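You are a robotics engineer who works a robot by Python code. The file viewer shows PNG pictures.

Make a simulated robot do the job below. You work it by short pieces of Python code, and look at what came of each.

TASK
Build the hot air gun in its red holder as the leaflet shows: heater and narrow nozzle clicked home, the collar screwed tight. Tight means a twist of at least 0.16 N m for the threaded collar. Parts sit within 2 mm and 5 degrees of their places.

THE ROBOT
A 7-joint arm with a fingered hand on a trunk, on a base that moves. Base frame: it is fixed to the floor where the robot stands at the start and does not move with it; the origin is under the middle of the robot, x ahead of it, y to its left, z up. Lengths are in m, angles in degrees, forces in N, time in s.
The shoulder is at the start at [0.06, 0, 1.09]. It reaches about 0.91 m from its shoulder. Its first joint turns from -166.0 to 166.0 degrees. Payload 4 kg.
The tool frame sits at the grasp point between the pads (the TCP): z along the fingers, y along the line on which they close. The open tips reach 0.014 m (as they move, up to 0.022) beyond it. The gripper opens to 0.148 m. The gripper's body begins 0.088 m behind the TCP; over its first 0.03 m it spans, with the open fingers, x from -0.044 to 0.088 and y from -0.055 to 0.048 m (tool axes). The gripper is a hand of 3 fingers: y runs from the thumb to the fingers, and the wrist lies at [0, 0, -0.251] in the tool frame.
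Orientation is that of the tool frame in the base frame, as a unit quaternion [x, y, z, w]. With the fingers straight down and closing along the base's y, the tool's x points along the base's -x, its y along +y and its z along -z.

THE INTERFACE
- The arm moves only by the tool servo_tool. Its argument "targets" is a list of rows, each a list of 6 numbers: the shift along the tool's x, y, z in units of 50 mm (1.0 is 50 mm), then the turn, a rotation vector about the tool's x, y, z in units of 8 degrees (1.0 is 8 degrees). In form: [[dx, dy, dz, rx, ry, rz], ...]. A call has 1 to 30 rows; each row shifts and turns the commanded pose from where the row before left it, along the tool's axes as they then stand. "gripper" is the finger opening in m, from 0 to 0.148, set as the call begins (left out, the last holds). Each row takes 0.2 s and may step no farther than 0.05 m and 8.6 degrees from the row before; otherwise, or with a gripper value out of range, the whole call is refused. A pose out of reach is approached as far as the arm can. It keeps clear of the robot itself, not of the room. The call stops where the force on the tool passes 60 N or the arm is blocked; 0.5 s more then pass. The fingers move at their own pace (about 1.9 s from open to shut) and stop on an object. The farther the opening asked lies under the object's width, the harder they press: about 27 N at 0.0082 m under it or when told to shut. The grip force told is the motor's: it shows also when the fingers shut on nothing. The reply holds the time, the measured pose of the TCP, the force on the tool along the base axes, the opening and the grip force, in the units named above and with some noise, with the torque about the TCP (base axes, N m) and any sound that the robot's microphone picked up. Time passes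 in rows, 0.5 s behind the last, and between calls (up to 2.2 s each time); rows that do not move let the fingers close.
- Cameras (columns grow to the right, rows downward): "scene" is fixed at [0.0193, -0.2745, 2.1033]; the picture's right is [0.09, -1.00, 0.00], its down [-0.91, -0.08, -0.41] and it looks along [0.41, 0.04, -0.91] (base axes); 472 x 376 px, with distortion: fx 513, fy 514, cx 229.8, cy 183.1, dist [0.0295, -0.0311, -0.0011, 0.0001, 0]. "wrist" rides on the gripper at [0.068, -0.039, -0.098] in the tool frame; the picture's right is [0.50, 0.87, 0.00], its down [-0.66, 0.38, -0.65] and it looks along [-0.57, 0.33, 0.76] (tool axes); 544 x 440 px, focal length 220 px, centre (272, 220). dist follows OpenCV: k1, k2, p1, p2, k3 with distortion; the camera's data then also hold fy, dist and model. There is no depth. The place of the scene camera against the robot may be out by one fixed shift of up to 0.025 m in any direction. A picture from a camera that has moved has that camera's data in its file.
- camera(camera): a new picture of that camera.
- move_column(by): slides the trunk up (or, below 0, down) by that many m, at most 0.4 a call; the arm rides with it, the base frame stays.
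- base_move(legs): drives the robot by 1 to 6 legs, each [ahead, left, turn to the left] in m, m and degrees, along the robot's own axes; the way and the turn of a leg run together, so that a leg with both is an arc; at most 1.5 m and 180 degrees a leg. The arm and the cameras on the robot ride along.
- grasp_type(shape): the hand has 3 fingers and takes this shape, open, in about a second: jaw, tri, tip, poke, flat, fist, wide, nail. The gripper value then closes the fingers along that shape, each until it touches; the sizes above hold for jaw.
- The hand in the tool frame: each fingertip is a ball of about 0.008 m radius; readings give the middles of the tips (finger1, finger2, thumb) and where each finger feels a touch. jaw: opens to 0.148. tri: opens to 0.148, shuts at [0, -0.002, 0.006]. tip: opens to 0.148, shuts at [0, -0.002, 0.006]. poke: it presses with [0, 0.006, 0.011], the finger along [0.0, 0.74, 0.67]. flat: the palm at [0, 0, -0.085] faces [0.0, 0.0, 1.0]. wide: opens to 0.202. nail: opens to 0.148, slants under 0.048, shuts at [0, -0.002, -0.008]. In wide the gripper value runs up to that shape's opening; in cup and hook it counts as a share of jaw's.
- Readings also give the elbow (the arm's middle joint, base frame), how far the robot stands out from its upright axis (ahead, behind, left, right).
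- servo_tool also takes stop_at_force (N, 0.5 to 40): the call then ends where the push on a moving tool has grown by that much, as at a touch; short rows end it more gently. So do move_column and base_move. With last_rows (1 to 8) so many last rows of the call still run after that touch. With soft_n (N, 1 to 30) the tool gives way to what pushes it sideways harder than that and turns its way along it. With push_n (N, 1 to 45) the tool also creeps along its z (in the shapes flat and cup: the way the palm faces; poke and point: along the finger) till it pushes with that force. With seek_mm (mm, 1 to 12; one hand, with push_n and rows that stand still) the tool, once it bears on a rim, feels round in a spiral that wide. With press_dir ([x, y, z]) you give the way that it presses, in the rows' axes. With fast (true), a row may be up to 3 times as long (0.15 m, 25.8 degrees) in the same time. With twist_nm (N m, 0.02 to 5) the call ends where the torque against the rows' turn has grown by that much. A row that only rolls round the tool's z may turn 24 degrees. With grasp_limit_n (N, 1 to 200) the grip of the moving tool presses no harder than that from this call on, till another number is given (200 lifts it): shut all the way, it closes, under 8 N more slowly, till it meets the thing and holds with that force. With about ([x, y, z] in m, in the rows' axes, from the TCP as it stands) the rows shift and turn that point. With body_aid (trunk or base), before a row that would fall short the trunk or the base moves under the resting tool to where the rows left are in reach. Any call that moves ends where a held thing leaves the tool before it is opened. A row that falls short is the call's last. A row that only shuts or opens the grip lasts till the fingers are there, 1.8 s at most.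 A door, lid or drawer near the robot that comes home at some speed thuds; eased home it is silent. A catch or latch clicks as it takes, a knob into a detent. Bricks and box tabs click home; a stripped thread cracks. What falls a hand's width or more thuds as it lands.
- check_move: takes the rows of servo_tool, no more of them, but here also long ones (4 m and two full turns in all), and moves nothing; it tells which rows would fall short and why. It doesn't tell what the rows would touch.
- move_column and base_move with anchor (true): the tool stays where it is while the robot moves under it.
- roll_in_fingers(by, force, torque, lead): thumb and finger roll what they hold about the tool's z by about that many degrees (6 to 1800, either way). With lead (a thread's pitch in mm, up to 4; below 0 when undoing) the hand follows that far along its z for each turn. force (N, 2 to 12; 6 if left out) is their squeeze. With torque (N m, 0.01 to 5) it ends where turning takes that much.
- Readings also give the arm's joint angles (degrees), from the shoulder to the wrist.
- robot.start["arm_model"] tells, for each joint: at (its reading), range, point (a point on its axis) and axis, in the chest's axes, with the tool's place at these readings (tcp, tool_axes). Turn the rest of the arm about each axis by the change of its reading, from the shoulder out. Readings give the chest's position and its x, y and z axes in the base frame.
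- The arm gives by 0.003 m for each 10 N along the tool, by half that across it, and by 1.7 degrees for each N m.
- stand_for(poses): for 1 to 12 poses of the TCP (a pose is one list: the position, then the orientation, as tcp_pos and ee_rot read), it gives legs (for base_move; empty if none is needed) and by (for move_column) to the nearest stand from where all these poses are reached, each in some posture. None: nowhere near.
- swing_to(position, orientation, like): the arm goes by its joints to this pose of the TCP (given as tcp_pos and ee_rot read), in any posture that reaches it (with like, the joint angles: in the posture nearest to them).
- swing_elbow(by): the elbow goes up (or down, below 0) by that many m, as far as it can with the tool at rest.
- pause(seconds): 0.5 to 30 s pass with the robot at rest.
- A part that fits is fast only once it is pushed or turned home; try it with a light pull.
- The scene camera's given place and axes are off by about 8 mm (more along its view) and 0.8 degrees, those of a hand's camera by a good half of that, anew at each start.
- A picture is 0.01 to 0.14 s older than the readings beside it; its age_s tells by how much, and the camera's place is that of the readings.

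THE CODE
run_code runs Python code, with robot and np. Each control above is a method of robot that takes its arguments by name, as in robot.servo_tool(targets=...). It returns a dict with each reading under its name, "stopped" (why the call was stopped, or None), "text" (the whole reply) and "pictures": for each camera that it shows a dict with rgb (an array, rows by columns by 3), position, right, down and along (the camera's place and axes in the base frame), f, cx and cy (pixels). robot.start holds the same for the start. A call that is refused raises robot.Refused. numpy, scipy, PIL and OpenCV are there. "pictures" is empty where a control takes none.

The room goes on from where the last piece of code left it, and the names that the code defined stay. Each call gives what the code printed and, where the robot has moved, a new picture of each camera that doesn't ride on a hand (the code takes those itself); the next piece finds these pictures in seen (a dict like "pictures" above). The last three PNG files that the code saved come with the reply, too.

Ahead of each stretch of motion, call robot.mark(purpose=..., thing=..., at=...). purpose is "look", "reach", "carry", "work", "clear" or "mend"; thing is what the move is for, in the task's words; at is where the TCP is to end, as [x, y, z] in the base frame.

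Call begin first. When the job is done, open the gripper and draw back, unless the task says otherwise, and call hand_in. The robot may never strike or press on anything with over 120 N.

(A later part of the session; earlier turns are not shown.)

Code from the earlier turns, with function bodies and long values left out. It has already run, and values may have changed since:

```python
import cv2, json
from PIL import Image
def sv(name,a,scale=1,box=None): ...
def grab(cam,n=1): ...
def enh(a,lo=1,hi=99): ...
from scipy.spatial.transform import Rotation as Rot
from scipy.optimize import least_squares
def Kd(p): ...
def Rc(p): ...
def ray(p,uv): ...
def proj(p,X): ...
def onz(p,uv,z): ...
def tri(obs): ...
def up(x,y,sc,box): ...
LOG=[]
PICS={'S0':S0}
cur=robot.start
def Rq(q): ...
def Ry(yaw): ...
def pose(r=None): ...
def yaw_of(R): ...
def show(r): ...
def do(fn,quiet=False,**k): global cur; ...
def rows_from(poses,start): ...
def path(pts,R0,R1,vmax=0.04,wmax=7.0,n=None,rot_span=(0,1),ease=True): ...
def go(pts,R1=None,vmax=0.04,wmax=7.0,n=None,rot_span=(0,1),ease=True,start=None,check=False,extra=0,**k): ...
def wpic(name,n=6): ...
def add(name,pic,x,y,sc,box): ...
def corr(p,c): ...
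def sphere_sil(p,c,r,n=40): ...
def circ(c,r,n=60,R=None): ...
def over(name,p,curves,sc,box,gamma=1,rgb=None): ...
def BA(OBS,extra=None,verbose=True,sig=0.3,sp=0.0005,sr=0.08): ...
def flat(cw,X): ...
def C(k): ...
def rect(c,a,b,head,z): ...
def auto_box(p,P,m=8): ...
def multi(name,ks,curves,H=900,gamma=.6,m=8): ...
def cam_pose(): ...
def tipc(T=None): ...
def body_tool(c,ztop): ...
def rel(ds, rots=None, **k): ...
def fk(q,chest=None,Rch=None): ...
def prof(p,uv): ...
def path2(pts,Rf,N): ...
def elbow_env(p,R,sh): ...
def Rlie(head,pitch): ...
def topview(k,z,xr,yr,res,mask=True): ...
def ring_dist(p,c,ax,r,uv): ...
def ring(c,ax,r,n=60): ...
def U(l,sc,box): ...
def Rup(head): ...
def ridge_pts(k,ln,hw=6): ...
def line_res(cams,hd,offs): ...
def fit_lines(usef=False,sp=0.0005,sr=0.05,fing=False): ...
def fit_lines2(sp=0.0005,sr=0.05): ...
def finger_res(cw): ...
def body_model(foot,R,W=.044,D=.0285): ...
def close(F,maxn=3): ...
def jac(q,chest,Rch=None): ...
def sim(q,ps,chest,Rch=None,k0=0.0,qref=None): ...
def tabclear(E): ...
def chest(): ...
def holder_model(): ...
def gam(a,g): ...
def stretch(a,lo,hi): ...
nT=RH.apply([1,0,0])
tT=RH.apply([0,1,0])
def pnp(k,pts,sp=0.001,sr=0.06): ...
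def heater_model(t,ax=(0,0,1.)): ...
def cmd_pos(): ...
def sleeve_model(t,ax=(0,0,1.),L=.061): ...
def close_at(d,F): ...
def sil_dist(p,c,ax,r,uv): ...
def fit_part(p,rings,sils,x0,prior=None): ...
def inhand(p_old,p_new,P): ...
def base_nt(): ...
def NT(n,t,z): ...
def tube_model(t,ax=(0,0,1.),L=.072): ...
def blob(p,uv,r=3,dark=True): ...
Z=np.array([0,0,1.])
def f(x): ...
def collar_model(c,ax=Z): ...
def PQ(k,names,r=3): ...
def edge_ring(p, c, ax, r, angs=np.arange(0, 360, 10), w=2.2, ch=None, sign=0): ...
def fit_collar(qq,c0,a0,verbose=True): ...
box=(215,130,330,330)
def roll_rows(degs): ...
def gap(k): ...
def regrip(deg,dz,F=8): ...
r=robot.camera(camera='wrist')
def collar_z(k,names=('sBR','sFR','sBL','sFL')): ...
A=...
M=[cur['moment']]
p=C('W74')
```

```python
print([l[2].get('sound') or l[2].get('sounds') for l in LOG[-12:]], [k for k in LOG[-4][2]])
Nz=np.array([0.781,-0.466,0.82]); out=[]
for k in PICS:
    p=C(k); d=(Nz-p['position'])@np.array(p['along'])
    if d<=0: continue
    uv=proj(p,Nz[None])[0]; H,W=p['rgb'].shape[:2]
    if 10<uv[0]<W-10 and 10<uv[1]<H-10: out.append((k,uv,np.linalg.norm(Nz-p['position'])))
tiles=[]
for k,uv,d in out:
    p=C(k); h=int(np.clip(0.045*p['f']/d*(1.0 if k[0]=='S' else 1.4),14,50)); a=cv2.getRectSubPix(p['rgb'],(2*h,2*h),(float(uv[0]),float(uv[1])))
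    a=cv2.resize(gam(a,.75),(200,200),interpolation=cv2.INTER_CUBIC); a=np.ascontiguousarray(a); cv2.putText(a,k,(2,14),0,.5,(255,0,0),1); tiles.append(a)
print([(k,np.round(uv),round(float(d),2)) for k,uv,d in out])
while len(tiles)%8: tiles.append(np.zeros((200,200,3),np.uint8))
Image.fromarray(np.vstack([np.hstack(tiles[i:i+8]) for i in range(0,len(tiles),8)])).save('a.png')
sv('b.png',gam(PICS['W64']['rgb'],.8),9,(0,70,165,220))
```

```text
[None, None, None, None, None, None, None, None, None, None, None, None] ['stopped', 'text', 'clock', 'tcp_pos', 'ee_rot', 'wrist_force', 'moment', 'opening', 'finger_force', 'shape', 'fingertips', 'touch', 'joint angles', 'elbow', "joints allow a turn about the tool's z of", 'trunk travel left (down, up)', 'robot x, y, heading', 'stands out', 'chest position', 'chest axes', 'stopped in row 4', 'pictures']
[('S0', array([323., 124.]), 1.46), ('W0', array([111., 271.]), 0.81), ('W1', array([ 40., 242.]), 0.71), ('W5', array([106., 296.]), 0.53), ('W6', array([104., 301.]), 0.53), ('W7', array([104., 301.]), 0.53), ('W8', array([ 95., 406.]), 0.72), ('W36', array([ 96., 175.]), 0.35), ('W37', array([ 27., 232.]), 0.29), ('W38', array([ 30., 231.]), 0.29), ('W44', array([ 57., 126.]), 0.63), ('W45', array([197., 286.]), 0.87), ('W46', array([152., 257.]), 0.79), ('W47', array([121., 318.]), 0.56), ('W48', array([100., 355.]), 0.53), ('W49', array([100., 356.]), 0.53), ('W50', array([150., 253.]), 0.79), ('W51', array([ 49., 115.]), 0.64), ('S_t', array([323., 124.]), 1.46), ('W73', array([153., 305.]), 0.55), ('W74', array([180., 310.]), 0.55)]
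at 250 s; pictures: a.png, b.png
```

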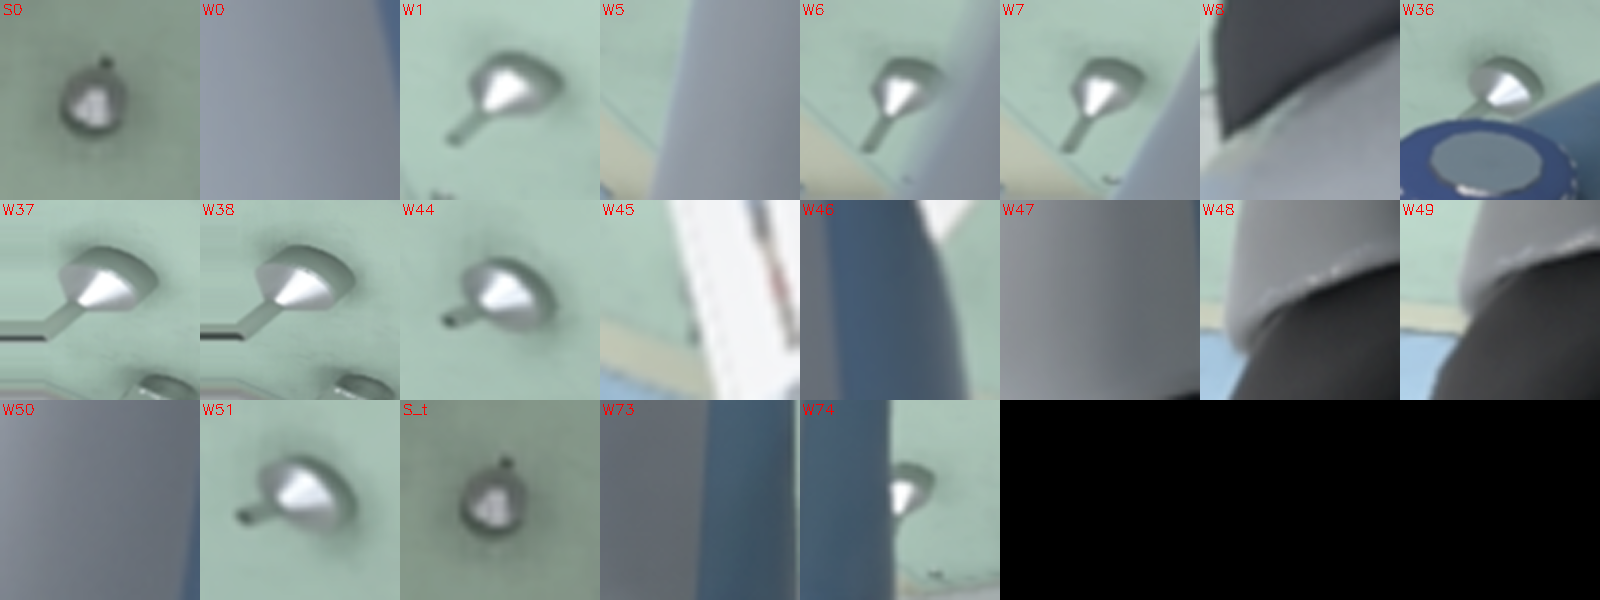

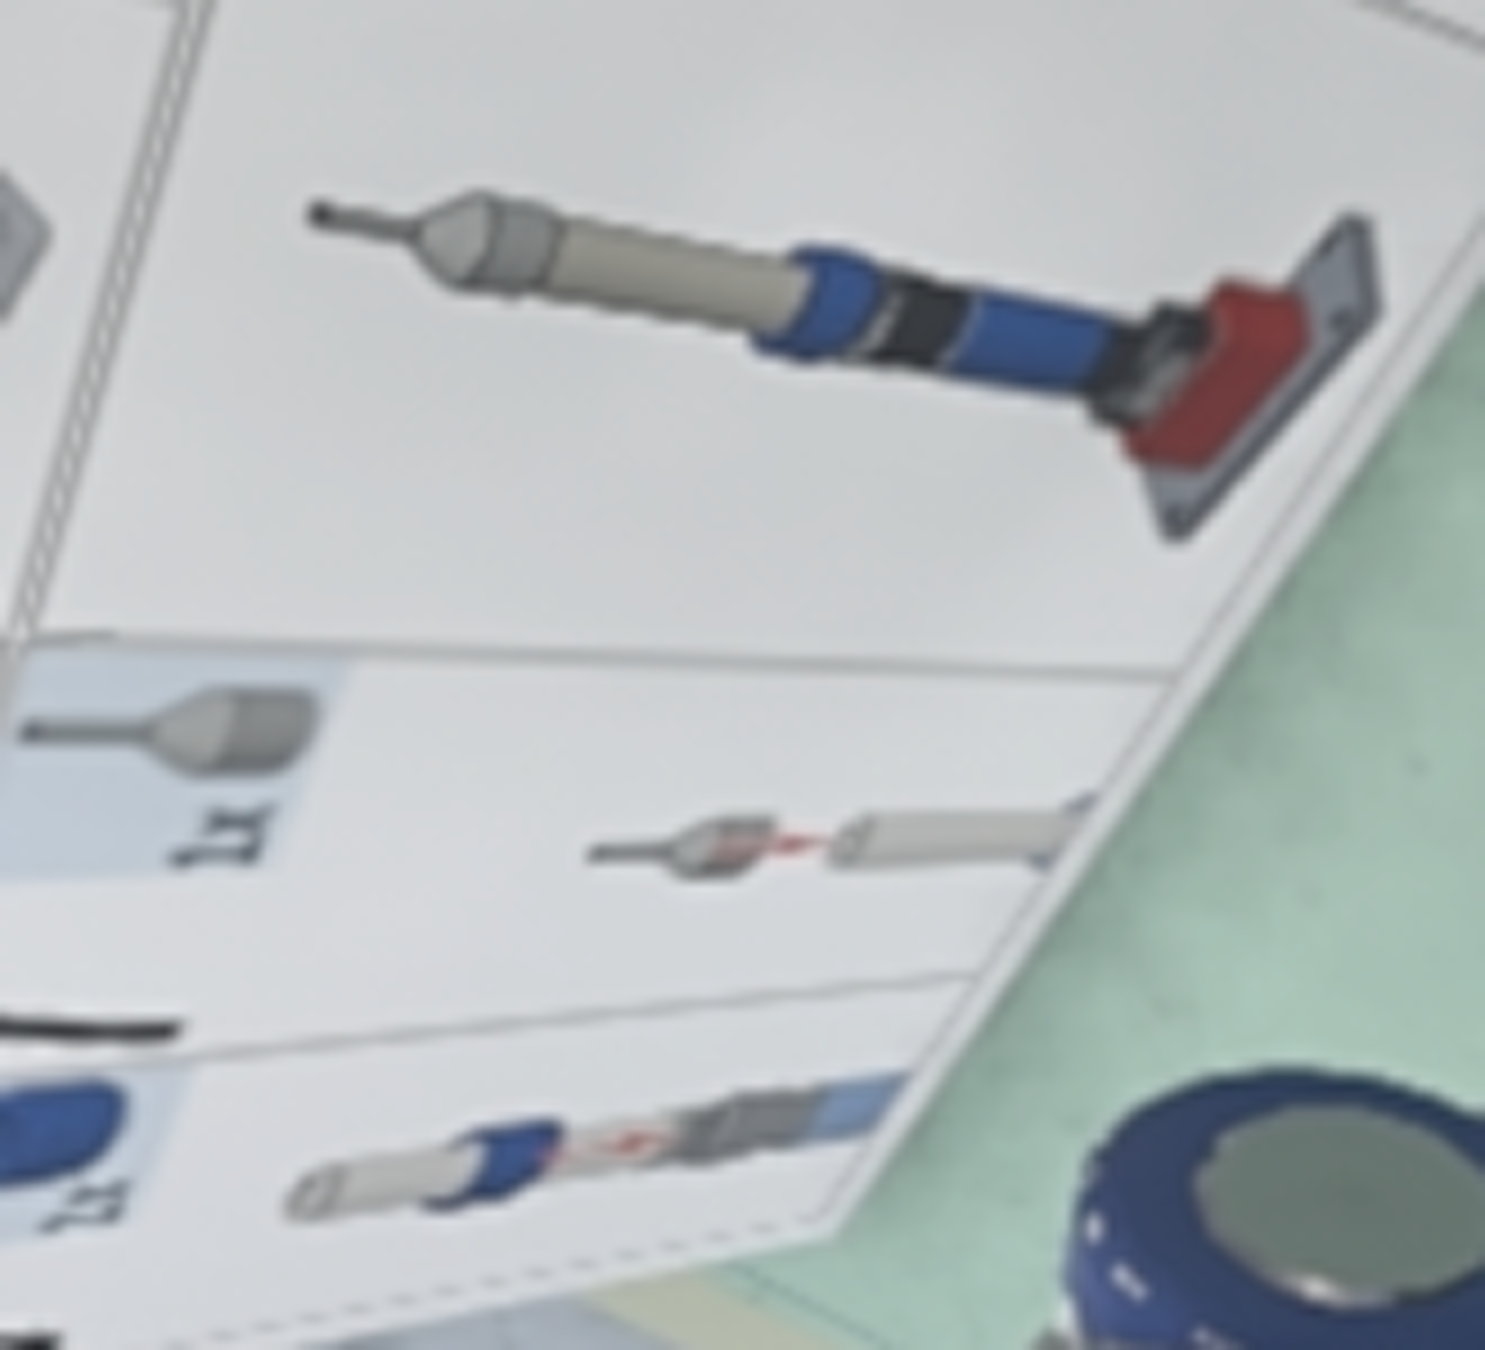

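```python
bx={'W38':(0,200,70,270),'W7':(84,283,124,323),'W51':(29,95,69,135),'S0':(309,110,337,138)}
A=[cv2.resize(gam(PICS[k]['rgb'][b[1]:b[3],b[0]:b[2]],.8),(700,700),interpolation=cv2.INTER_CUBIC) for k,b in bx.items()]
Image.fromarray(np.vstack([np.hstack(A[:2]),np.hstack(A[2:])])).save('a.png')
```

```text
at 250 s; pictures: a.png
```

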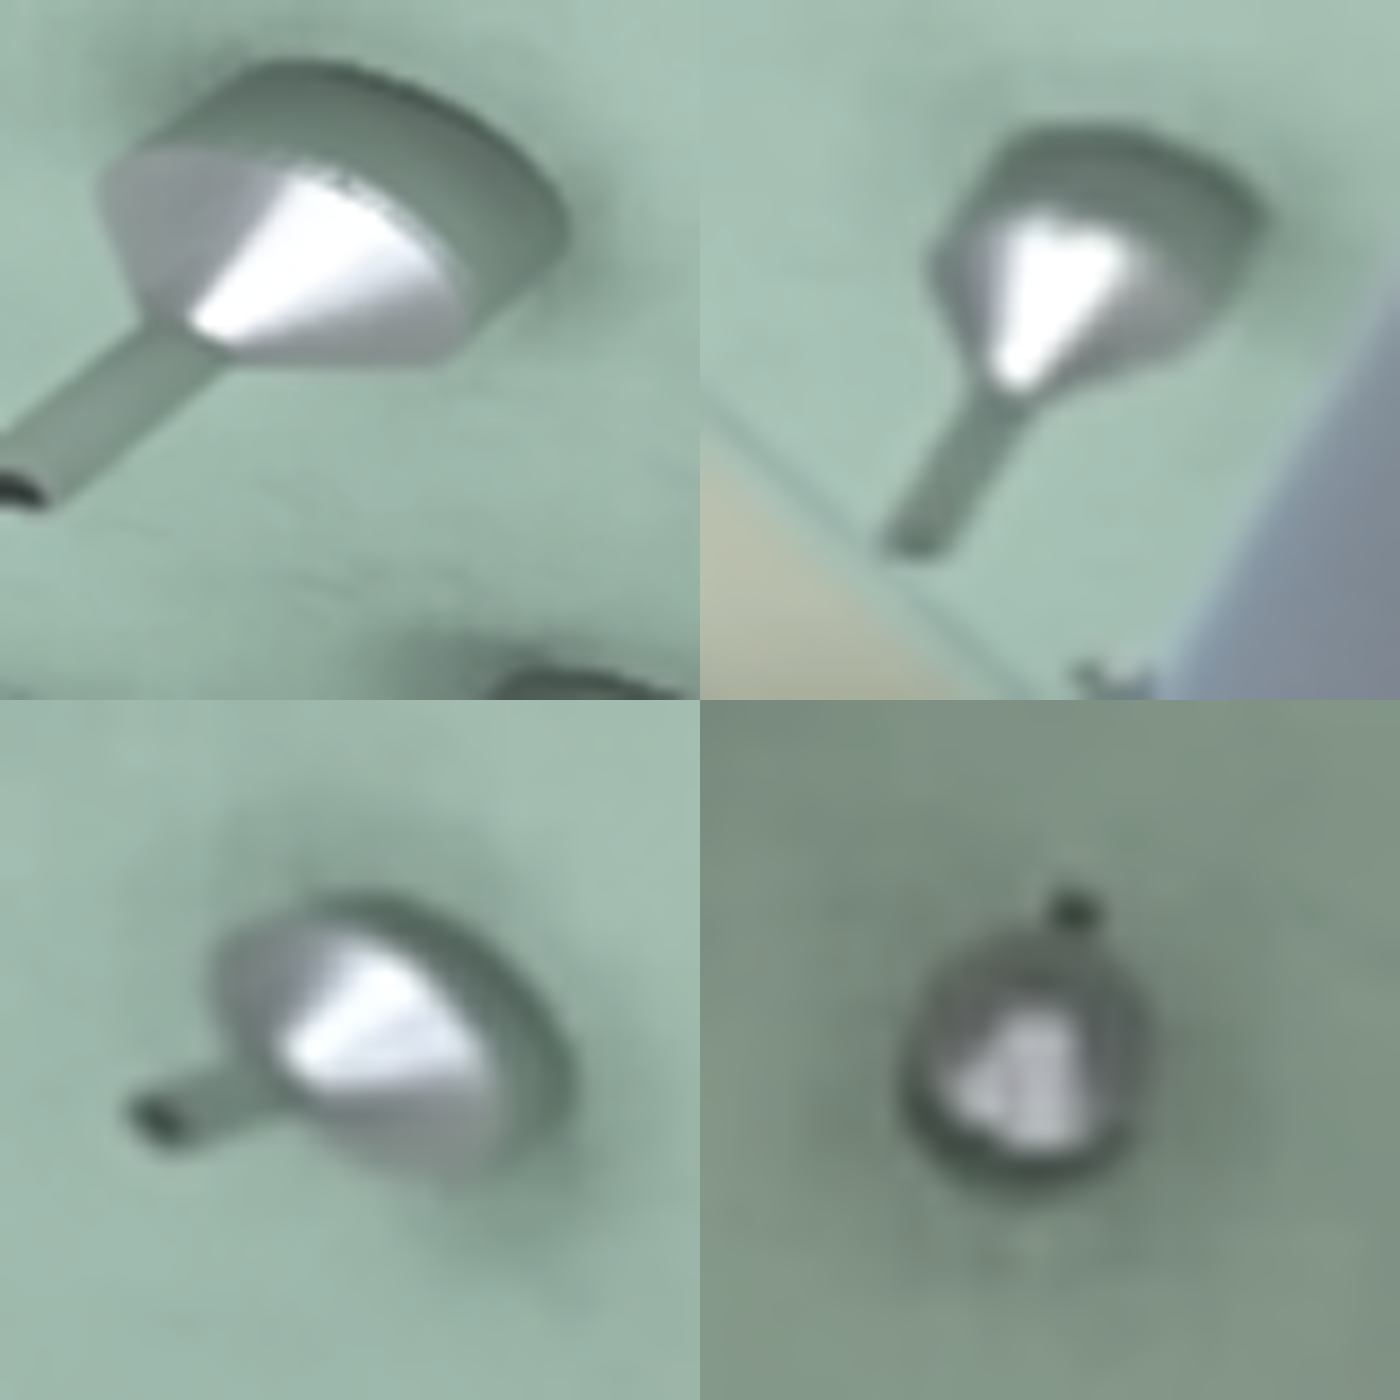

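```python
b=bx['W38']; p=C('W38')
base=U([(290,60),(400,75),(500,135),(560,195),(572,230)],10,b)
rim=U([(98,185),(130,153),(220,152),(330,180),(420,235),(470,300),(455,355)],10,b)
sil=U([(200,105),(520,295)],10,b)
neck=up(185,335,10,b); tip=up(15,490,10,b)
def f(x):
    c=np.array([x[0],x[1],.8035])
    return np.r_[ring_dist(p,c,Z,x[2],base),ring_dist(p,c+[0,0,x[3]],Z,x[2],rim),sil_dist(p,c,Z,x[2],sil),proj(p,(c+[0,0,x[4]])[None])[0]-neck,proj(p,(c+[0,0,x[5]])[None])[0]-tip]
s=least_squares(f,[.781,-.466,.015,.012,.022,.04],x_scale=1e-3); print(s.x,np.round(s.fun,1))
o=[(C('W38'),tip),(C('W7'),up(217,545,17.5,bx['W7'])),(C('W51'),up(158,418,17.5,bx['W51'])),(C('S0'),up(375,212,25,bx['S0']))]
s2=least_squares(lambda x:np.concatenate([proj(p_,x[None])[0]-np.array(uv) for p_,uv in o]),Nz); print(s2.x,np.round(s2.fun,1))
NZ=np.r_[s2.x[:2],.8035]
for yaw in (-41,0):
    R=Ry(yaw); print(robot.stand_for(poses=[list(map(float,np.r_[NZ[:2],.818]))+list(map(float,R.as_quat()))])['text'])
print(cur['chest position'],cur['stands out'],cur['trunk travel left (down, up)'],base_nt())
```

```text
[ 0.7825 -0.4698  0.0135  0.0121  0.0225  0.0389] [-0.2  0.4 -0.2 -0.   0.   0.2 -0.2 -0.5  0.2  0.3  0.1  0.  -0.2 -0.1  0.6  0.7 -0.4 -0.4]
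[ 0.7851 -0.469   0.8416] [-0.1  0.4  0.2 -0.5  0.3  0.2  1.4  0.4]
legs: [[0.15, 0.0, 0.0]]
by: 0.0
legs: [[0.15, 0.0, 0.0]]
by: 0.0
[0.0556, -0.4781, 1.0895] [0.488, 0.297, 0.312, 0.286] [-0.526, 0.064] (np.float64(-0.0042562243758164755), np.float64(-0.4813032874955902), np.float64(-0.17275422518104033))
at 250 s; pictures: scene
```

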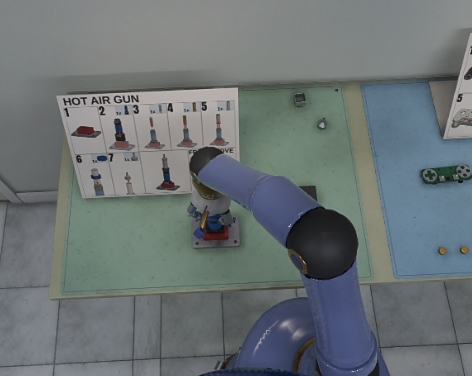

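```python
NZ=np.array([0.784,-0.469,.8035])
p0,R0=cam_pose()
def Rl(yaw,lean,head=0.):
    # hand's top leans toward the robot (tips point away along heading head)
    d=np.array([np.cos(np.radians(head)),np.sin(np.radians(head)),0]); return Rot.from_rotvec(np.cross(Z,-d)*lean,degrees=True)*Ry(yaw)
for yaw in (-30,):
  for lean in (0,2,3,4,6):
    for z in (.818,.87):
        ps=[(p0+[0,0,.12],R0),(np.array([.65,-.42,1.0]),Rl(yaw,lean)),(np.r_[NZ[:2],z],Rl(yaw,lean))]
        t=robot.check_move(targets=rows_from(ps,(p0,R0)))['text']; print(yaw,lean,z,t.split('fingertips')[0].replace('\n',' ')[:330])
print(robot.start['arm_model'])
```

```text
-30 0 0.818 every row is in reach 
-30 0 0.87 would fall short: row 3 (row 3: the arm is stretched; short by 0.005 m and 0.0 degrees; another posture of the arm reaches the last pose; with body_aid the robot looks for a place from which the rows are in reach) 
-30 2 0.818 every row is in reach 
-30 2 0.87 every row is in reach 
-30 3 0.818 every row is in reach 
-30 3 0.87 every row is in reach 
-30 4 0.818 every row is in reach 
-30 4 0.87 every row is in reach 
-30 6 0.818 every row is in reach 
-30 6 0.87 every row is in reach 
{'at': [-11.23, -28.6, -60.78, 117.72, -25.25, 78.38, -130.84], 'range': [[-164.0, 164.0], [-84.0, 118.0], [-147.0, 147.0], [2.0, 147.0], [-164.0, 164.0], [-115.0, 115.0], [-172.0, 172.0]], 'point': [[0.0601, 0.0, -0.1617], [0.0601, 0.0, 0.0002], [0.0127, -0.0094, 0.0889], [-0.0764, -0.0596, 0.3043], [-0.0049, -0.142, 0.3158], [0.1581, -0.2829, 0.2714], [0.1581, -0.2829, 0.2014]], 'axis': [[-0.0001, 0.0, -1.0], [-0.1947, 0.9809, 0.0], [-0.4695, -0.0932, 0.878], [0.6566, 0.628, 0.4177], [0.741, -0.6406, -0.2015], [0.654, 0.7565, -0.0001], [-0.0001, 0.0, -1.0]], 'slides': [False, False, False, False, False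, False, False], 'tcp': [0.1581, -0.2829, 0.0208], 'tool_axes': [[-1.0, 0.0, 0.0001], [0.0, 1.0, 0.0], [-0.0001, 0.0, -1.0]]}
at 250 s; pictures: scene
```

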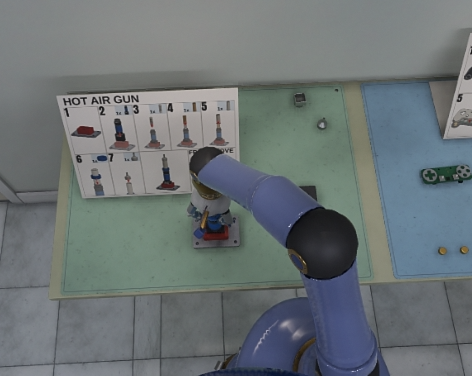

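```python
R1=Rl(-30,3.2)
pts=[p0+[0,0,.06],[p0[0],p0[1]-.004,1.05],[0.455,-0.23,1.072],NT(0.48,-0.40,1.05),NT(0.61,-0.52,0.97),[NZ[0]-.022,NZ[1],0.895],[NZ[0]-.003,NZ[1],0.862]]
ps=path(np.vstack([p0,pts]),R0,R1,0.038,7.0,None,(0.2,0.85))
rows=rows_from(ps,(p0,R0)); print(len(rows)); print(robot.check_move(targets=rows)['text'])
Q=sim(cur['joint angles'],ps,*chest())
for (a,b),(qq,J) in zip(ps,Q): print(np.round(a,3),round(a@nT[:3] if len(nT)==3 else a[:2]@nT,3),round(a@tT[:3] if len(tT)==3 else a[:2]@tT,3),np.round(qq),np.round(J[3],2))
```

```text
23
every row is in reach
fingertips at the last pose, as now bent (base frame): [[0.765, -0.451, 0.855], [0.801, -0.472, 0.856], [0.767, -0.491, 0.855]]
[ 0.45  -0.196  0.962] 0.422 -0.25 [-24.  22.  10. 107.  -5.  51.  -5.] [ 0.25 -0.38  1.39]
[ 0.45  -0.196  0.978] 0.422 -0.25 [-24.  21.  10. 106.  -5.  53.  -5.] [ 0.24 -0.39  1.39]
[ 0.45  -0.196  0.998] 0.422 -0.25 [-24.  19.  11. 105.  -4.  56.  -6.] [ 0.24 -0.39  1.4 ]
[ 0.45  -0.196  1.021] 0.422 -0.251 [-24.  17.  11. 103.  -4.  60.  -6.] [ 0.23 -0.4   1.4 ]
[ 0.45  -0.199  1.047] 0.422 -0.254 [-23.  15.  11. 101.  -3.  64.  -7.] [ 0.22 -0.4   1.4 ]
[ 0.453 -0.218  1.068] 0.422 -0.273 [-21.  13.  10. 100.  -3.  67. -10.] [ 0.21 -0.41  1.41]
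[ 0.46  -0.245  1.071] 0.426 -0.301 [-19.  11.   9. 102.  -2.  67. -14.] [ 0.2  -0.42  1.41]
[ 0.475 -0.274  1.067] 0.438 -0.331 [-16.  11.   7. 103.  -2.  66. -20.] [ 0.2  -0.43  1.41]
[ 0.496 -0.303  1.061] 0.455 -0.362 [-12.  12.   6. 103.  -2.  65. -26.] [ 0.21 -0.43  1.41]
[ 0.519 -0.33   1.052] 0.474 -0.392 [ -9.  14.   4. 102.  -2.  64. -32.] [ 0.23 -0.44  1.41]
[ 0.542 -0.354  1.043] 0.494 -0.418 [ -6.  16.   3. 100.  -2.  63. -37.] [ 0.24 -0.44  1.4 ]
[ 0.568 -0.376  1.031] 0.517 -0.444 [ -4.  20.   2.  97.  -1.  62. -41.] [ 0.26 -0.44  1.39]
[ 0.595 -0.397  1.017] 0.541 -0.468 [ -1.  24.   1.  93.  -1.  61. -46.] [ 0.29 -0.45  1.38]
[ 0.622 -0.415  1.001] 0.566 -0.489 [  1.  29.   1.  88.  -1.  61. -49.] [ 0.31 -0.45  1.37]
[ 0.648 -0.43   0.984] 0.59 -0.507 [  3.  34.   1.  83.  -1.  61. -52.] [ 0.33 -0.46  1.35]
[ 0.673 -0.442  0.968] 0.613 -0.522 [  5.  39.   1.  77.  -1.  61. -55.] [ 0.36 -0.46  1.33]
[ 0.698 -0.452  0.951] 0.636 -0.535 [  6.  44.   1.  71.  -1.  62. -57.] [ 0.38 -0.46  1.31]
[ 0.721 -0.46   0.934] 0.658 -0.546 [  7.  50.   1.  64.  -1.  63. -58.] [ 0.4  -0.47  1.28]
[ 0.741 -0.466  0.918] 0.677 -0.554 [  7.  55.   1.  56.  -1.  65. -59.] [ 0.41 -0.47  1.25]
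[ 0.756 -0.469  0.902] 0.692 -0.559 [  7.  60.   1.  49.  -1.  67. -59.] [ 0.43 -0.47  1.23]
[ 0.768 -0.469  0.887] 0.704 -0.561 [  7.  65.   1.  43.  -1.  69. -59.] [ 0.43 -0.47  1.2 ]
[ 0.776 -0.469  0.873] 0.711 -0.562 [  7.  68.   1.  38.  -1.  70. -59.] [ 0.44 -0.47  1.18]
[ 0.781 -0.469  0.862] 0.717 -0.562 [  7.  71.   1.  34.  -1.  71. -59.] [ 0.45 -0.47  1.16]
at 250 s; pictures: scene
```

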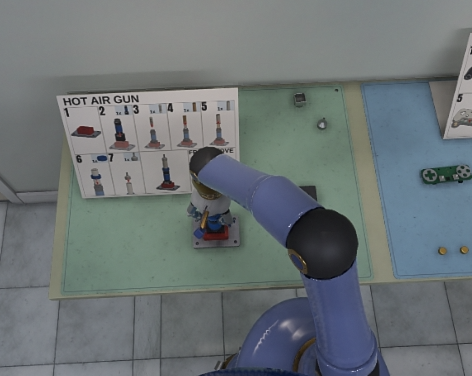

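```python
R1=Rl(-30,2.2)
ps=path(np.vstack([p0,pts]),R0,R1,0.038,7.0,None,(0.2,0.85)); rows=rows_from(ps,(p0,R0))
print(robot.check_move(targets=rows)['text'][:60])
robot.mark(purpose='clear',thing='collar',at=[0.45,-0.199,1.047])
do('servo_tool',targets=[[0.]*6]*2+rows[:5],gripper=0.062)
wpic('W75',8); p=C('W75')
sv('a.png',gam(p['rgb'],.75),6,(200,55,350,235))
robot.mark(purpose='reach',thing='narrow nozzle',at=[0.784,-0.469,0.8185])
do('servo_tool',targets=rows[5:]+[[0.]*6])
wpic('W76',8); p=C('W76'); print(cam_pose()[0],cmd_pos())
box=(225,125,320,225)
sv('b.png',gam(p['rgb'],.75),10,box)
```

```text
every row is in reach
fingertips at the last pose, as now be
stopped: None
clock: 253.4 | tcp_pos: [0.4494, -0.2006, 1.0477] | ee_rot: [0.356, 0.934, 0.0, 0.003] | wrist_force: [-0.2, 0.3, 0.1] | moment: [-0.02, 0.01, -0.04] | opening: 0.0618 | finger_force: 0.0 | fingertips: [[0.0338, 0.0188, 0.0057], [-0.0351, 0.0202, 0.0059], [-0.0001, -0.0385, 0.0066]] | joint angles: [-23.0, 14.8, 10.8, 101.3, -3.3, 64.0, -6.4] | joints allow a turn about the tool's z of: [190.0, -220.0] | robot x, y, heading: [0.058, -0.4751, 7.0]
rotvec vs down [  0.      -0.3517 -41.7292]
stopped: None
clock: 257.4 | tcp_pos: [0.7795, -0.4733, 0.8609] | ee_rot: [0.263, 0.965, 0.006, 0.016] | wrist_force: [0.6, 0.8, 0.3] | moment: [-0.01, -0.01, 0.02] | opening: 0.0617 | finger_force: 0.1 | fingertips: [[0.0338, 0.0188, 0.0057], [-0.0351, 0.0202, 0.0059], [-0.0001, -0.0385, 0.0066]] | joint angles: [7.9, 72.2, 2.1, 32.6, -1.8, 73.2, -59.3] | joints allow a turn about the tool's z of: [240.0, -120.0] | robot x, y, heading: [0.0579, -0.4751, 7.0]
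rotvec vs down [  0.6955  -1.8547 -30.4871]
[ 0.7776 -0.4739  0.8608] [ 0.7777 -0.4721  0.8612]
at 257 s; pictures: scene, a.png, b.png
```

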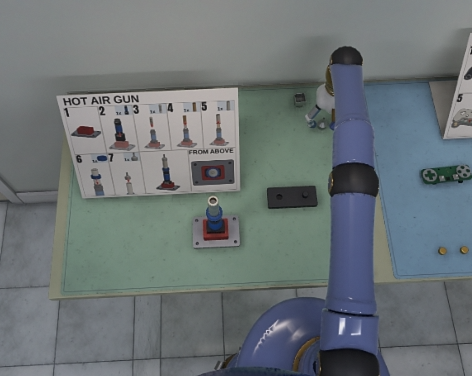

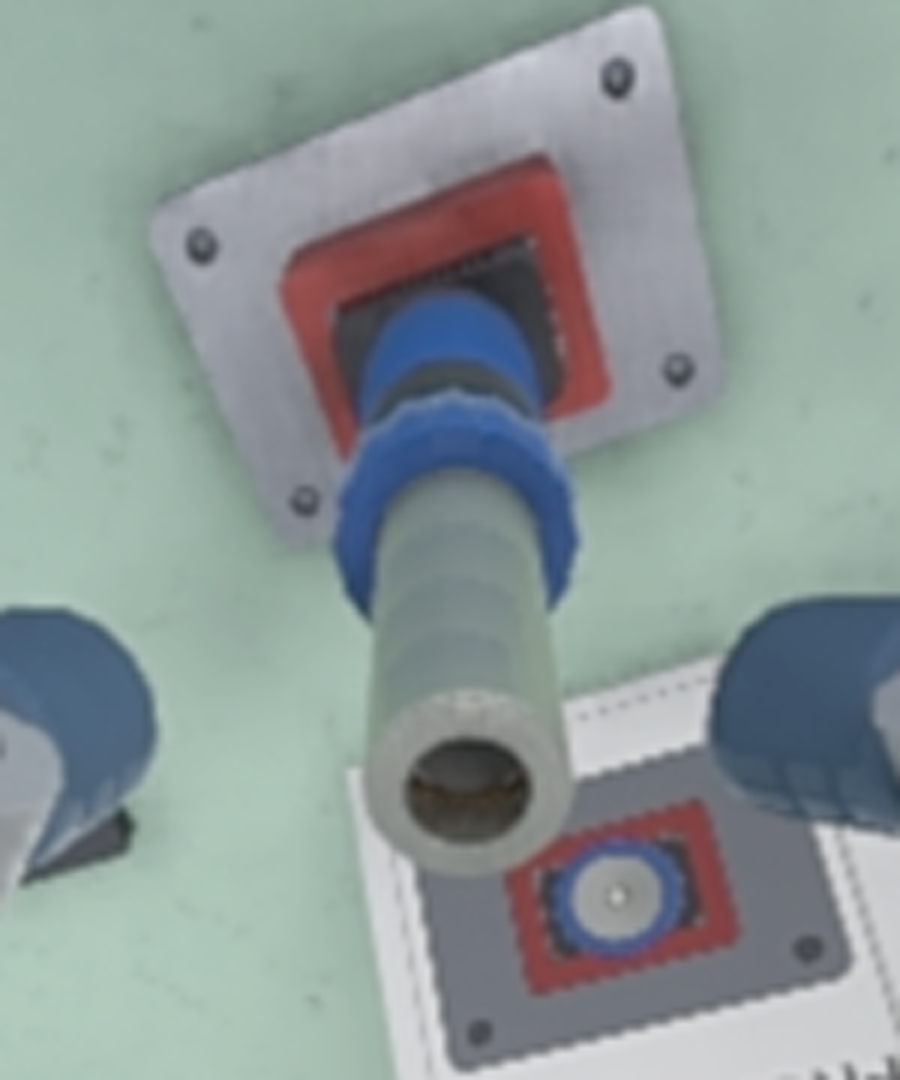

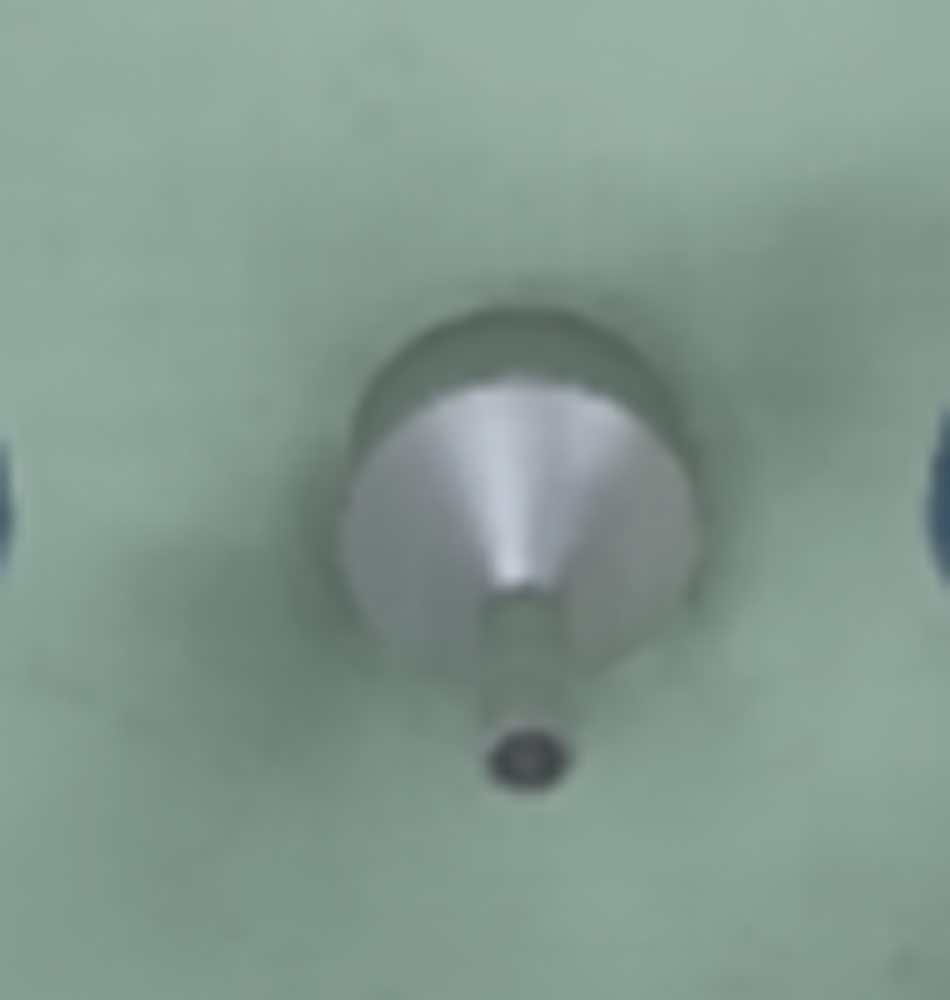

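```python
base=U([(520,306),(430,330),(610,333),(370,390),(672,395)],10,box)
rim=U([(340,535),(702,535),(520,378),(410,418),(632,416),(362,470),(682,468),(372,630),(660,640)],10,box)
tip=up(528,761,10,box); neck=U([(524,583)],10,box)
def f(x):
    c=np.array([x[0],x[1],.8035])
    return np.r_[ring_dist(p,c,Z,x[2],base),ring_dist(p,c+[0,0,x[3]],Z,x[2],rim),ring_dist(p,c+[0,0,x[4]],Z,.0032,neck),proj(p,(c+[0,0,x[5]])[None])[0]-tip]
s=least_squares(f,[.781,-.466,.015,.012,.022,.04],x_scale=1e-3); print(s.x,np.round(s.fun,1)); NZ=np.r_[s.x[:2],.8035]; NG=s.x[2:]
q75=PQ('W75',('sFR','sFL','sBR','sBL'))
c=onz(q75,up(468,790,6,(200,55)),1.0238); E=edge_ring(q75,c,Z,.0071,sign=1)
s=least_squares(lambda x:ring_dist(q75,np.r_[x[:2],1.0238],Z,x[2],E),[*c[:2],.0071],x_scale=1e-3,loss='soft_l1',f_scale=.2); T75=np.r_[s.x[:2],1.0238]; print('tube top',s.x)
co=U([(335,545),(578,545),(455,393),(370,440),(545,437)],6,(200,55))
s=least_squares(lambda x:ring_dist(q75,np.r_[x[:2],.952],Z,x[2],co[:2]),[.449,-.196,.019],x_scale=1e-3); print(s.x)
print(tipc(),yaw_of(cam_pose()[1]))
```

```text
[ 0.7851 -0.47    0.0139  0.0119  0.0119  0.039 ] [ 0.2  0.1 -0.2 -0.3 -0.1  0.   0.1  0.5 -0.1 -0.2 -0.2 -0.1 -0.   0.2  0.   0.2 -0. ]
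pnp shift mm [-0.2226  0.8748 -0.3828] res [ 0.09  0.07 -0.03 -0.05  0.07  0.06 -0.05 -0.13]
tube top [ 0.4485 -0.1964  0.0071]
[ 0.4489 -0.1967  0.0188]
(array([-0.001 ,  0.0007]), np.float64(0.03924011124172137)) [  0.6863  -1.8584 -30.5619]
at 257 s; pictures: none, as the robot has not moved
```

```python
s=np.array([0.0068,0.0027,0]); w=np.array([-.6,0,0])
zs=[.006,.015,.025,.033,.037,.0395,.0415,.043,.0445,.046]
ds=[s*min(1,z/.022)+[0,0,-z] for z in zs]+[s+[0,0,-.046+.0007]]
ws=[w*min(1,z/.022) for z in zs]+[w]
p0,R0=cam_pose(); print(robot.check_move(targets=rows_from([(p0+d,Rot.from_rotvec(v,degrees=True)*R0) for d,v in zip(ds,ws)],(p0,R0)))['text'][:100])
rel(ds,ws,stop_at_force=2.5,last_rows=1,gripper=0.044)
wpic('W77',6); p=C('W77'); print(tipc(),cmd_pos())
box=(215,160,330,270)
sv('b.png',gam(p['rgb'],.7),9,box)
```

```text
every row is in reach
fingertips at the last pose, as now bent (base frame): [[0.766, -0.436, 0.809]
stopped: None
clock: 260.9 | tcp_pos: [0.7866, -0.4688, 0.8183] | ee_rot: [0.263, 0.965, -0.001, 0.019] | wrist_force: [-0.7, -0.1, 1.7] | moment: [0.06, -0.01, -0.01] | opening: 0.0432 | finger_force: 0.1 | fingertips: [[0.0259, 0.0148, 0.0054], [-0.0259, 0.0159, 0.0055], [-0.0004, -0.0301, 0.0058]] | touch: [[0.0282, 0.011, 0.016], -, -] | joint angles: [7.0, 79.7, 1.6, 24.9, -2.4, 73.4, -58.6] | joints allow a turn about the tool's z of: [240.0, -120.0] | a touch in row 10; it went on from row 11 | robot x, y, heading: [0.058, -0.4751, 7.0]
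rotvec vs down [ -0.1159  -2.2024 -30.4864]
cam tcp [ 0.7844 -0.4702  0.8188] [ -0.1447  -2.1491 -30.5798] moved mm [  6.801    3.6958 -42.0934]
(array([-0.0003,  0.    ]), np.float64(0.030109174201347774)) [ 0.785  -0.4696  0.8187]
at 261 s; pictures: scene, b.png
```

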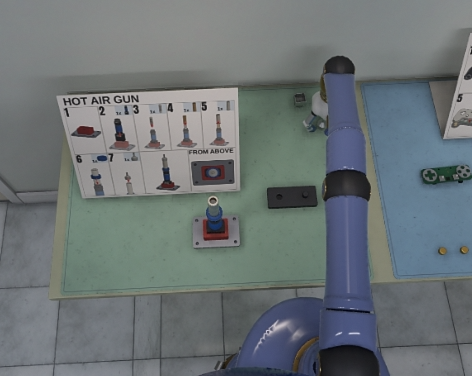

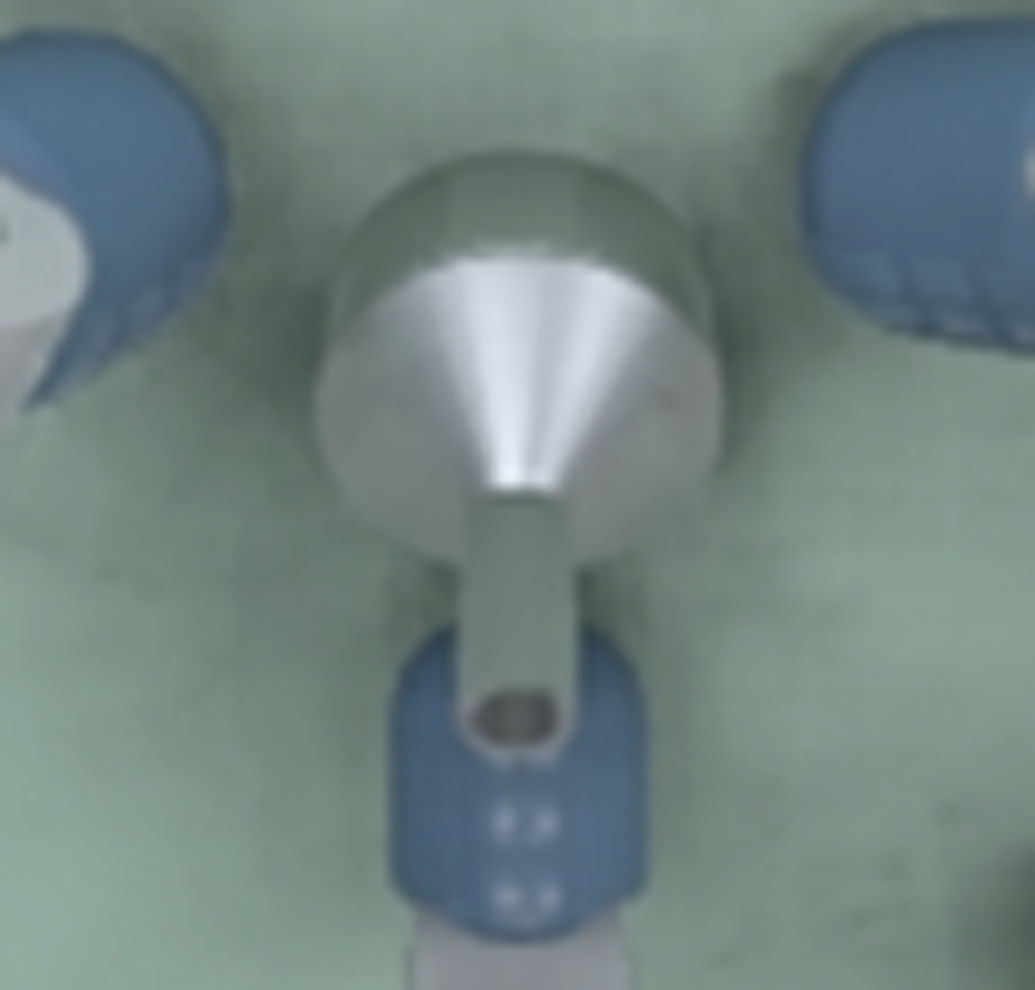

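```python
close(9)
wpic('W78',8); p=C('W78'); print(cam_pose()[0])
sv('b.png',gam(p['rgb'],.7),9,box)
```

```text
stopped: None
clock: 262.3 | tcp_pos: [0.7867, -0.4687, 0.8182] | ee_rot: [0.262, 0.965, -0.002, 0.019] | wrist_force: [0.1, -0.1, -0.2] | mean force: [-0.1, 0.04, 0.3] | moment: [0.0, 0.01, 0.01] | opening: 0.025 | finger_force: 8.4 | fingertips: [[0.0158, 0.0107, 0.0048], [-0.0169, 0.0103, 0.0041], [-0.0006, -0.0182, 0.0044]] | touch: [[0.0104, 0.0079, 0.0064], [-0.0133, 0.0065, 0.0052], [0.001, -0.014, 0.0045]] | joint angles: [7.0, 79.7, 1.6, 24.9, -2.4, 73.3, -58.6] | joints allow a turn about the tool's z of: [240.0, -120.0] | robot x, y, heading: [0.058, -0.4751, 7.0]
rotvec vs down [ -0.2319  -2.2028 -30.3758]
(array([-0.0004,  0.0008]), np.float64(0.019008380560016937))
[ 0.7846 -0.4701  0.8187]
at 262 s; pictures: scene, b.png
```

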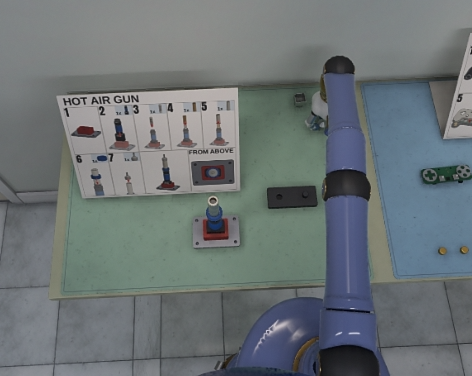

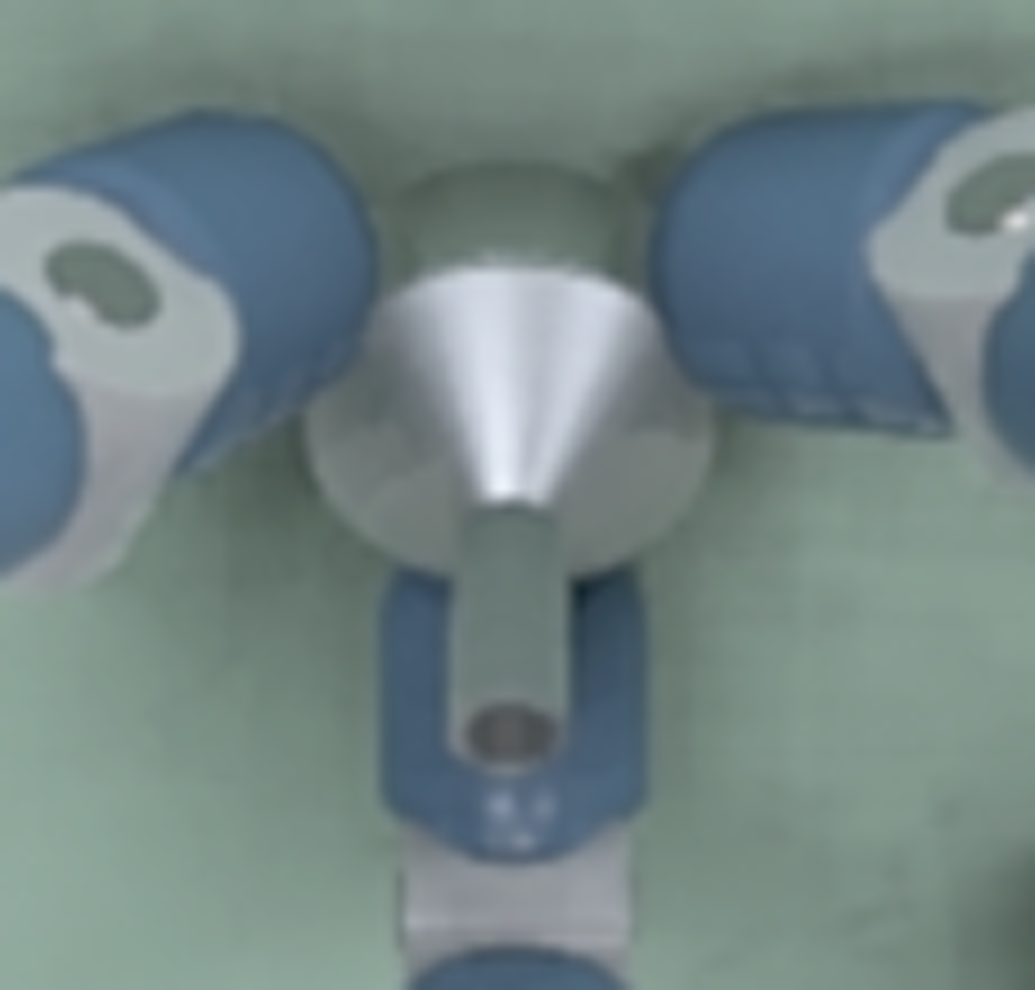

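```python
base=U([(510,160),(440,172),(580,172),(400,195),(620,195)],9,box)
rim=U([(305,432),(716,432),(510,258),(400,288),(620,288),(340,520),(680,522),(420,568),(600,568)],9,box)
tip=up(510,736,9,box)
def f(x):
    c=np.array([x[0],x[1],.8035])
    return np.r_[ring_dist(p,c,Z,x[2],base),ring_dist(p,c+[0,0,x[3]],Z,x[2],rim),proj(p,(c+[0,0,x[4]])[None])[0]-tip]
s=least_squares(f,[.785,-.47,.014,.012,.039],x_scale=1e-3); print(s.x,np.round(s.fun,1)); N78=np.r_[s.x[:2],.8035]; NG=s.x[2:]
p0,R0=cam_pose(); off=R0.inv().apply(N78-p0); print('base centre in tool',off,'axis in tool',R0.inv().apply(Z))
dyaw=30
R1=Rot.from_euler('z',dyaw,degrees=True)*R0
Lk=np.array([np.cos(np.radians(30)),np.sin(np.radians(30)),0])
tg=T75+[0,0,.014]-Lk*.001-R1.apply(off); print(tg)
pts=[p0+[-.001,0,.025],[0.765,-0.468,0.90],NT(0.61,-0.52,0.99),NT(0.49,-0.41,1.065),[tg[0]+.008,tg[1]-.05,1.087],[tg[0],tg[1]-.004,1.072],tg]
ps=path(np.vstack([p0,pts]),R0,R1,0.034,7.0,None,(0.2,0.85))
rows=rows_from(ps,(p0,R0)); print(len(rows)); print(robot.check_move(targets=rows)['text'])
Q=sim(cur['joint angles'],ps,*chest())
for (a,b),(qq,J) in zip(ps,Q): print(np.round(a,3),round(a[:2]@nT[:2],3),round(a[:2]@tT[:2],3),np.round(qq))
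```

```text
[ 0.7862 -0.4704  0.0141  0.0118  0.0392] [ 0.4  0.2  0.1 -0.3 -0.5 -0.1 -0.3  0.5 -0.2 -0.1  0.5  0.2 -0.  -0.2 -0.5 -0. ]
base centre in tool [-0.001   0.0005  0.0153] axis in tool [-0.0373  0.007  -0.9993]
[ 0.4461 -0.1975  1.053 ]
25
every row is in reach
fingertips at the last pose, as now bent (base frame): [[0.43, -0.188, 1.048], [0.463, -0.188, 1.05], [0.446, -0.217, 1.049]]
[ 0.784 -0.47   0.829] 0.72 -0.564 [  7.  78.   2.  25.  -2.  74. -59.]
[ 0.784 -0.47   0.842] 0.719 -0.564 [  7.  77.   2.  27.  -2.  75. -59.]
[ 0.781 -0.47   0.859] 0.717 -0.563 [  7.  74.   2.  29.  -2.  75. -58.]
[ 0.775 -0.469  0.878] 0.711 -0.562 [  7.  69.   2.  35.  -2.  74. -58.]
[ 0.766 -0.468  0.898] 0.702 -0.56 [  7.  65.   2.  41.  -2.  72. -58.]
[ 0.754 -0.466  0.917] 0.69 -0.556 [  7.  60.   2.  47.  -2.  71. -58.]
[ 0.737 -0.462  0.937] 0.674 -0.55 [  7.  54.   2.  55.  -2.  69. -58.]
[ 0.715 -0.456  0.956] 0.653 -0.541 [  7.  48.   2.  62.  -3.  67. -60.]
[ 0.692 -0.448  0.974] 0.631 -0.531 [  6.  43.   3.  70.  -3.  66. -61.]
[ 0.669 -0.44   0.991] 0.609 -0.519 [  6.  37.   4.  76.  -3.  65. -62.]
[ 0.646 -0.428  1.007] 0.587 -0.505 [  5.  33.   5.  81.  -3.  64. -63.]
[ 0.622 -0.414  1.022] 0.566 -0.488 [  4.  28.   5.  86.  -3.  64. -63.]
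[ 0.598 -0.397  1.037] 0.544 -0.468 [  3.  24.   6.  90.  -3.  64. -63.]
[ 0.574 -0.378  1.049] 0.523 -0.447 [  1.  20.   8.  94.  -3.  65. -63.]
[ 0.552 -0.359  1.059] 0.503 -0.425 [ -0.  16.   9.  97.  -3.  65. -62.]
[ 0.531 -0.34   1.067] 0.484 -0.403 [ -2.  14.  10.  99.  -3.  65. -61.]
[ 0.509 -0.32   1.074] 0.465 -0.381 [ -4.  11.  12. 102.  -3.  66. -60.]
[ 0.488 -0.299  1.08 ] 0.447 -0.358 [ -6.   9.  13. 103.  -3.  66. -59.]
[ 0.47  -0.279  1.084] 0.432 -0.335 [ -8.   8.  15. 104.  -3.  67. -57.]
[ 0.458 -0.259  1.087] 0.423 -0.314 [-10.   8.  17. 104.  -3.  67. -55.]
[ 0.452 -0.239  1.086] 0.419 -0.294 [-12.   9.  18. 103.  -4.  67. -51.]
[ 0.448 -0.217  1.081] 0.418 -0.271 [-14.  11.  19. 101.  -5.  67. -48.]
[ 0.446 -0.203  1.074] 0.417 -0.257 [-16.  12.  19. 100.  -6.  66. -45.]
[ 0.446 -0.199  1.065] 0.418 -0.253 [-16.  13.  20. 101.  -6.  65. -45.]
[ 0.446 -0.197  1.053] 0.418 -0.251 [-17.  14.  19. 102.  -6.  63. -44.]
at 262 s; pictures: scene
```

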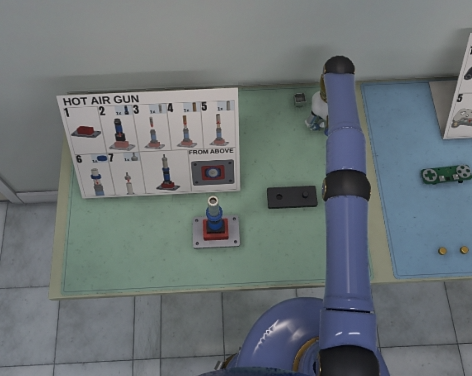

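```python
axr=np.cross(Z,-Lk)
R1=Rot.from_rotvec(axr*7,degrees=True)*Rot.from_euler('z',dyaw,degrees=True)*R0
tg=T75+[0,0,.012]-Lk*.002-R1.apply(off); print(tg)
pts=[p0+[-.001,0,.025],[0.765,-0.468,0.90],NT(0.61,-0.52,0.99),NT(0.49,-0.41,1.065),[tg[0]+.008,tg[1]-.05,1.087],[tg[0],tg[1]-.004,1.072],tg]
ps=path(np.vstack([p0,pts]),R0,R1,0.034,7.0,None,(0.2,0.9)); rows=rows_from(ps,(p0,R0))
robot.mark(purpose='carry',thing='narrow nozzle onto the tube',at=[0.4475,-0.197,1.031])
do('servo_tool',targets=rows+[[0.]*6])
wpic('W79',8); p=C('W79'); print(cam_pose()[0],cmd_pos())
sv('a.png',p['rgb'],2)
box=(225,110,320,255)
sv('b.png',gam(p['rgb'],.7),8,box)
```

```text
[ 0.4436 -0.1989  1.0507]
stopped: None
clock: 267.7 | tcp_pos: [0.4435, -0.2001, 1.0504] | ee_rot: [0.006, 0.997, 0.034, 0.072] | wrist_force: [-0.6, 0.5, 0.5] | moment: [0.0, -0.01, -0.03] | opening: 0.025 | finger_force: 9.6 | fingertips: [[0.0169, 0.0093, 0.0046], [-0.0169, 0.0103, 0.0041], [-0.0006, -0.0182, 0.0044]] | touch: [[0.0115, 0.0063, 0.0047], [-0.0129, 0.0066, 0.0053], [0.0009, -0.0136, 0.0051]] | joint angles: [-14.2, 8.6, 21.9, 110.3, -7.4, 53.2, -42.8] | joints allow a turn about the tool's z of: [220.0, -130.0] | robot x, y, heading: [0.058, -0.4751, 7.0]
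rotvec vs down [ 3.8995 -8.2578 -0.6881]
[ 0.4424 -0.1994  1.0516] [ 0.4436 -0.1999  1.051 ]
at 268 s; pictures: scene, a.png, b.png
```

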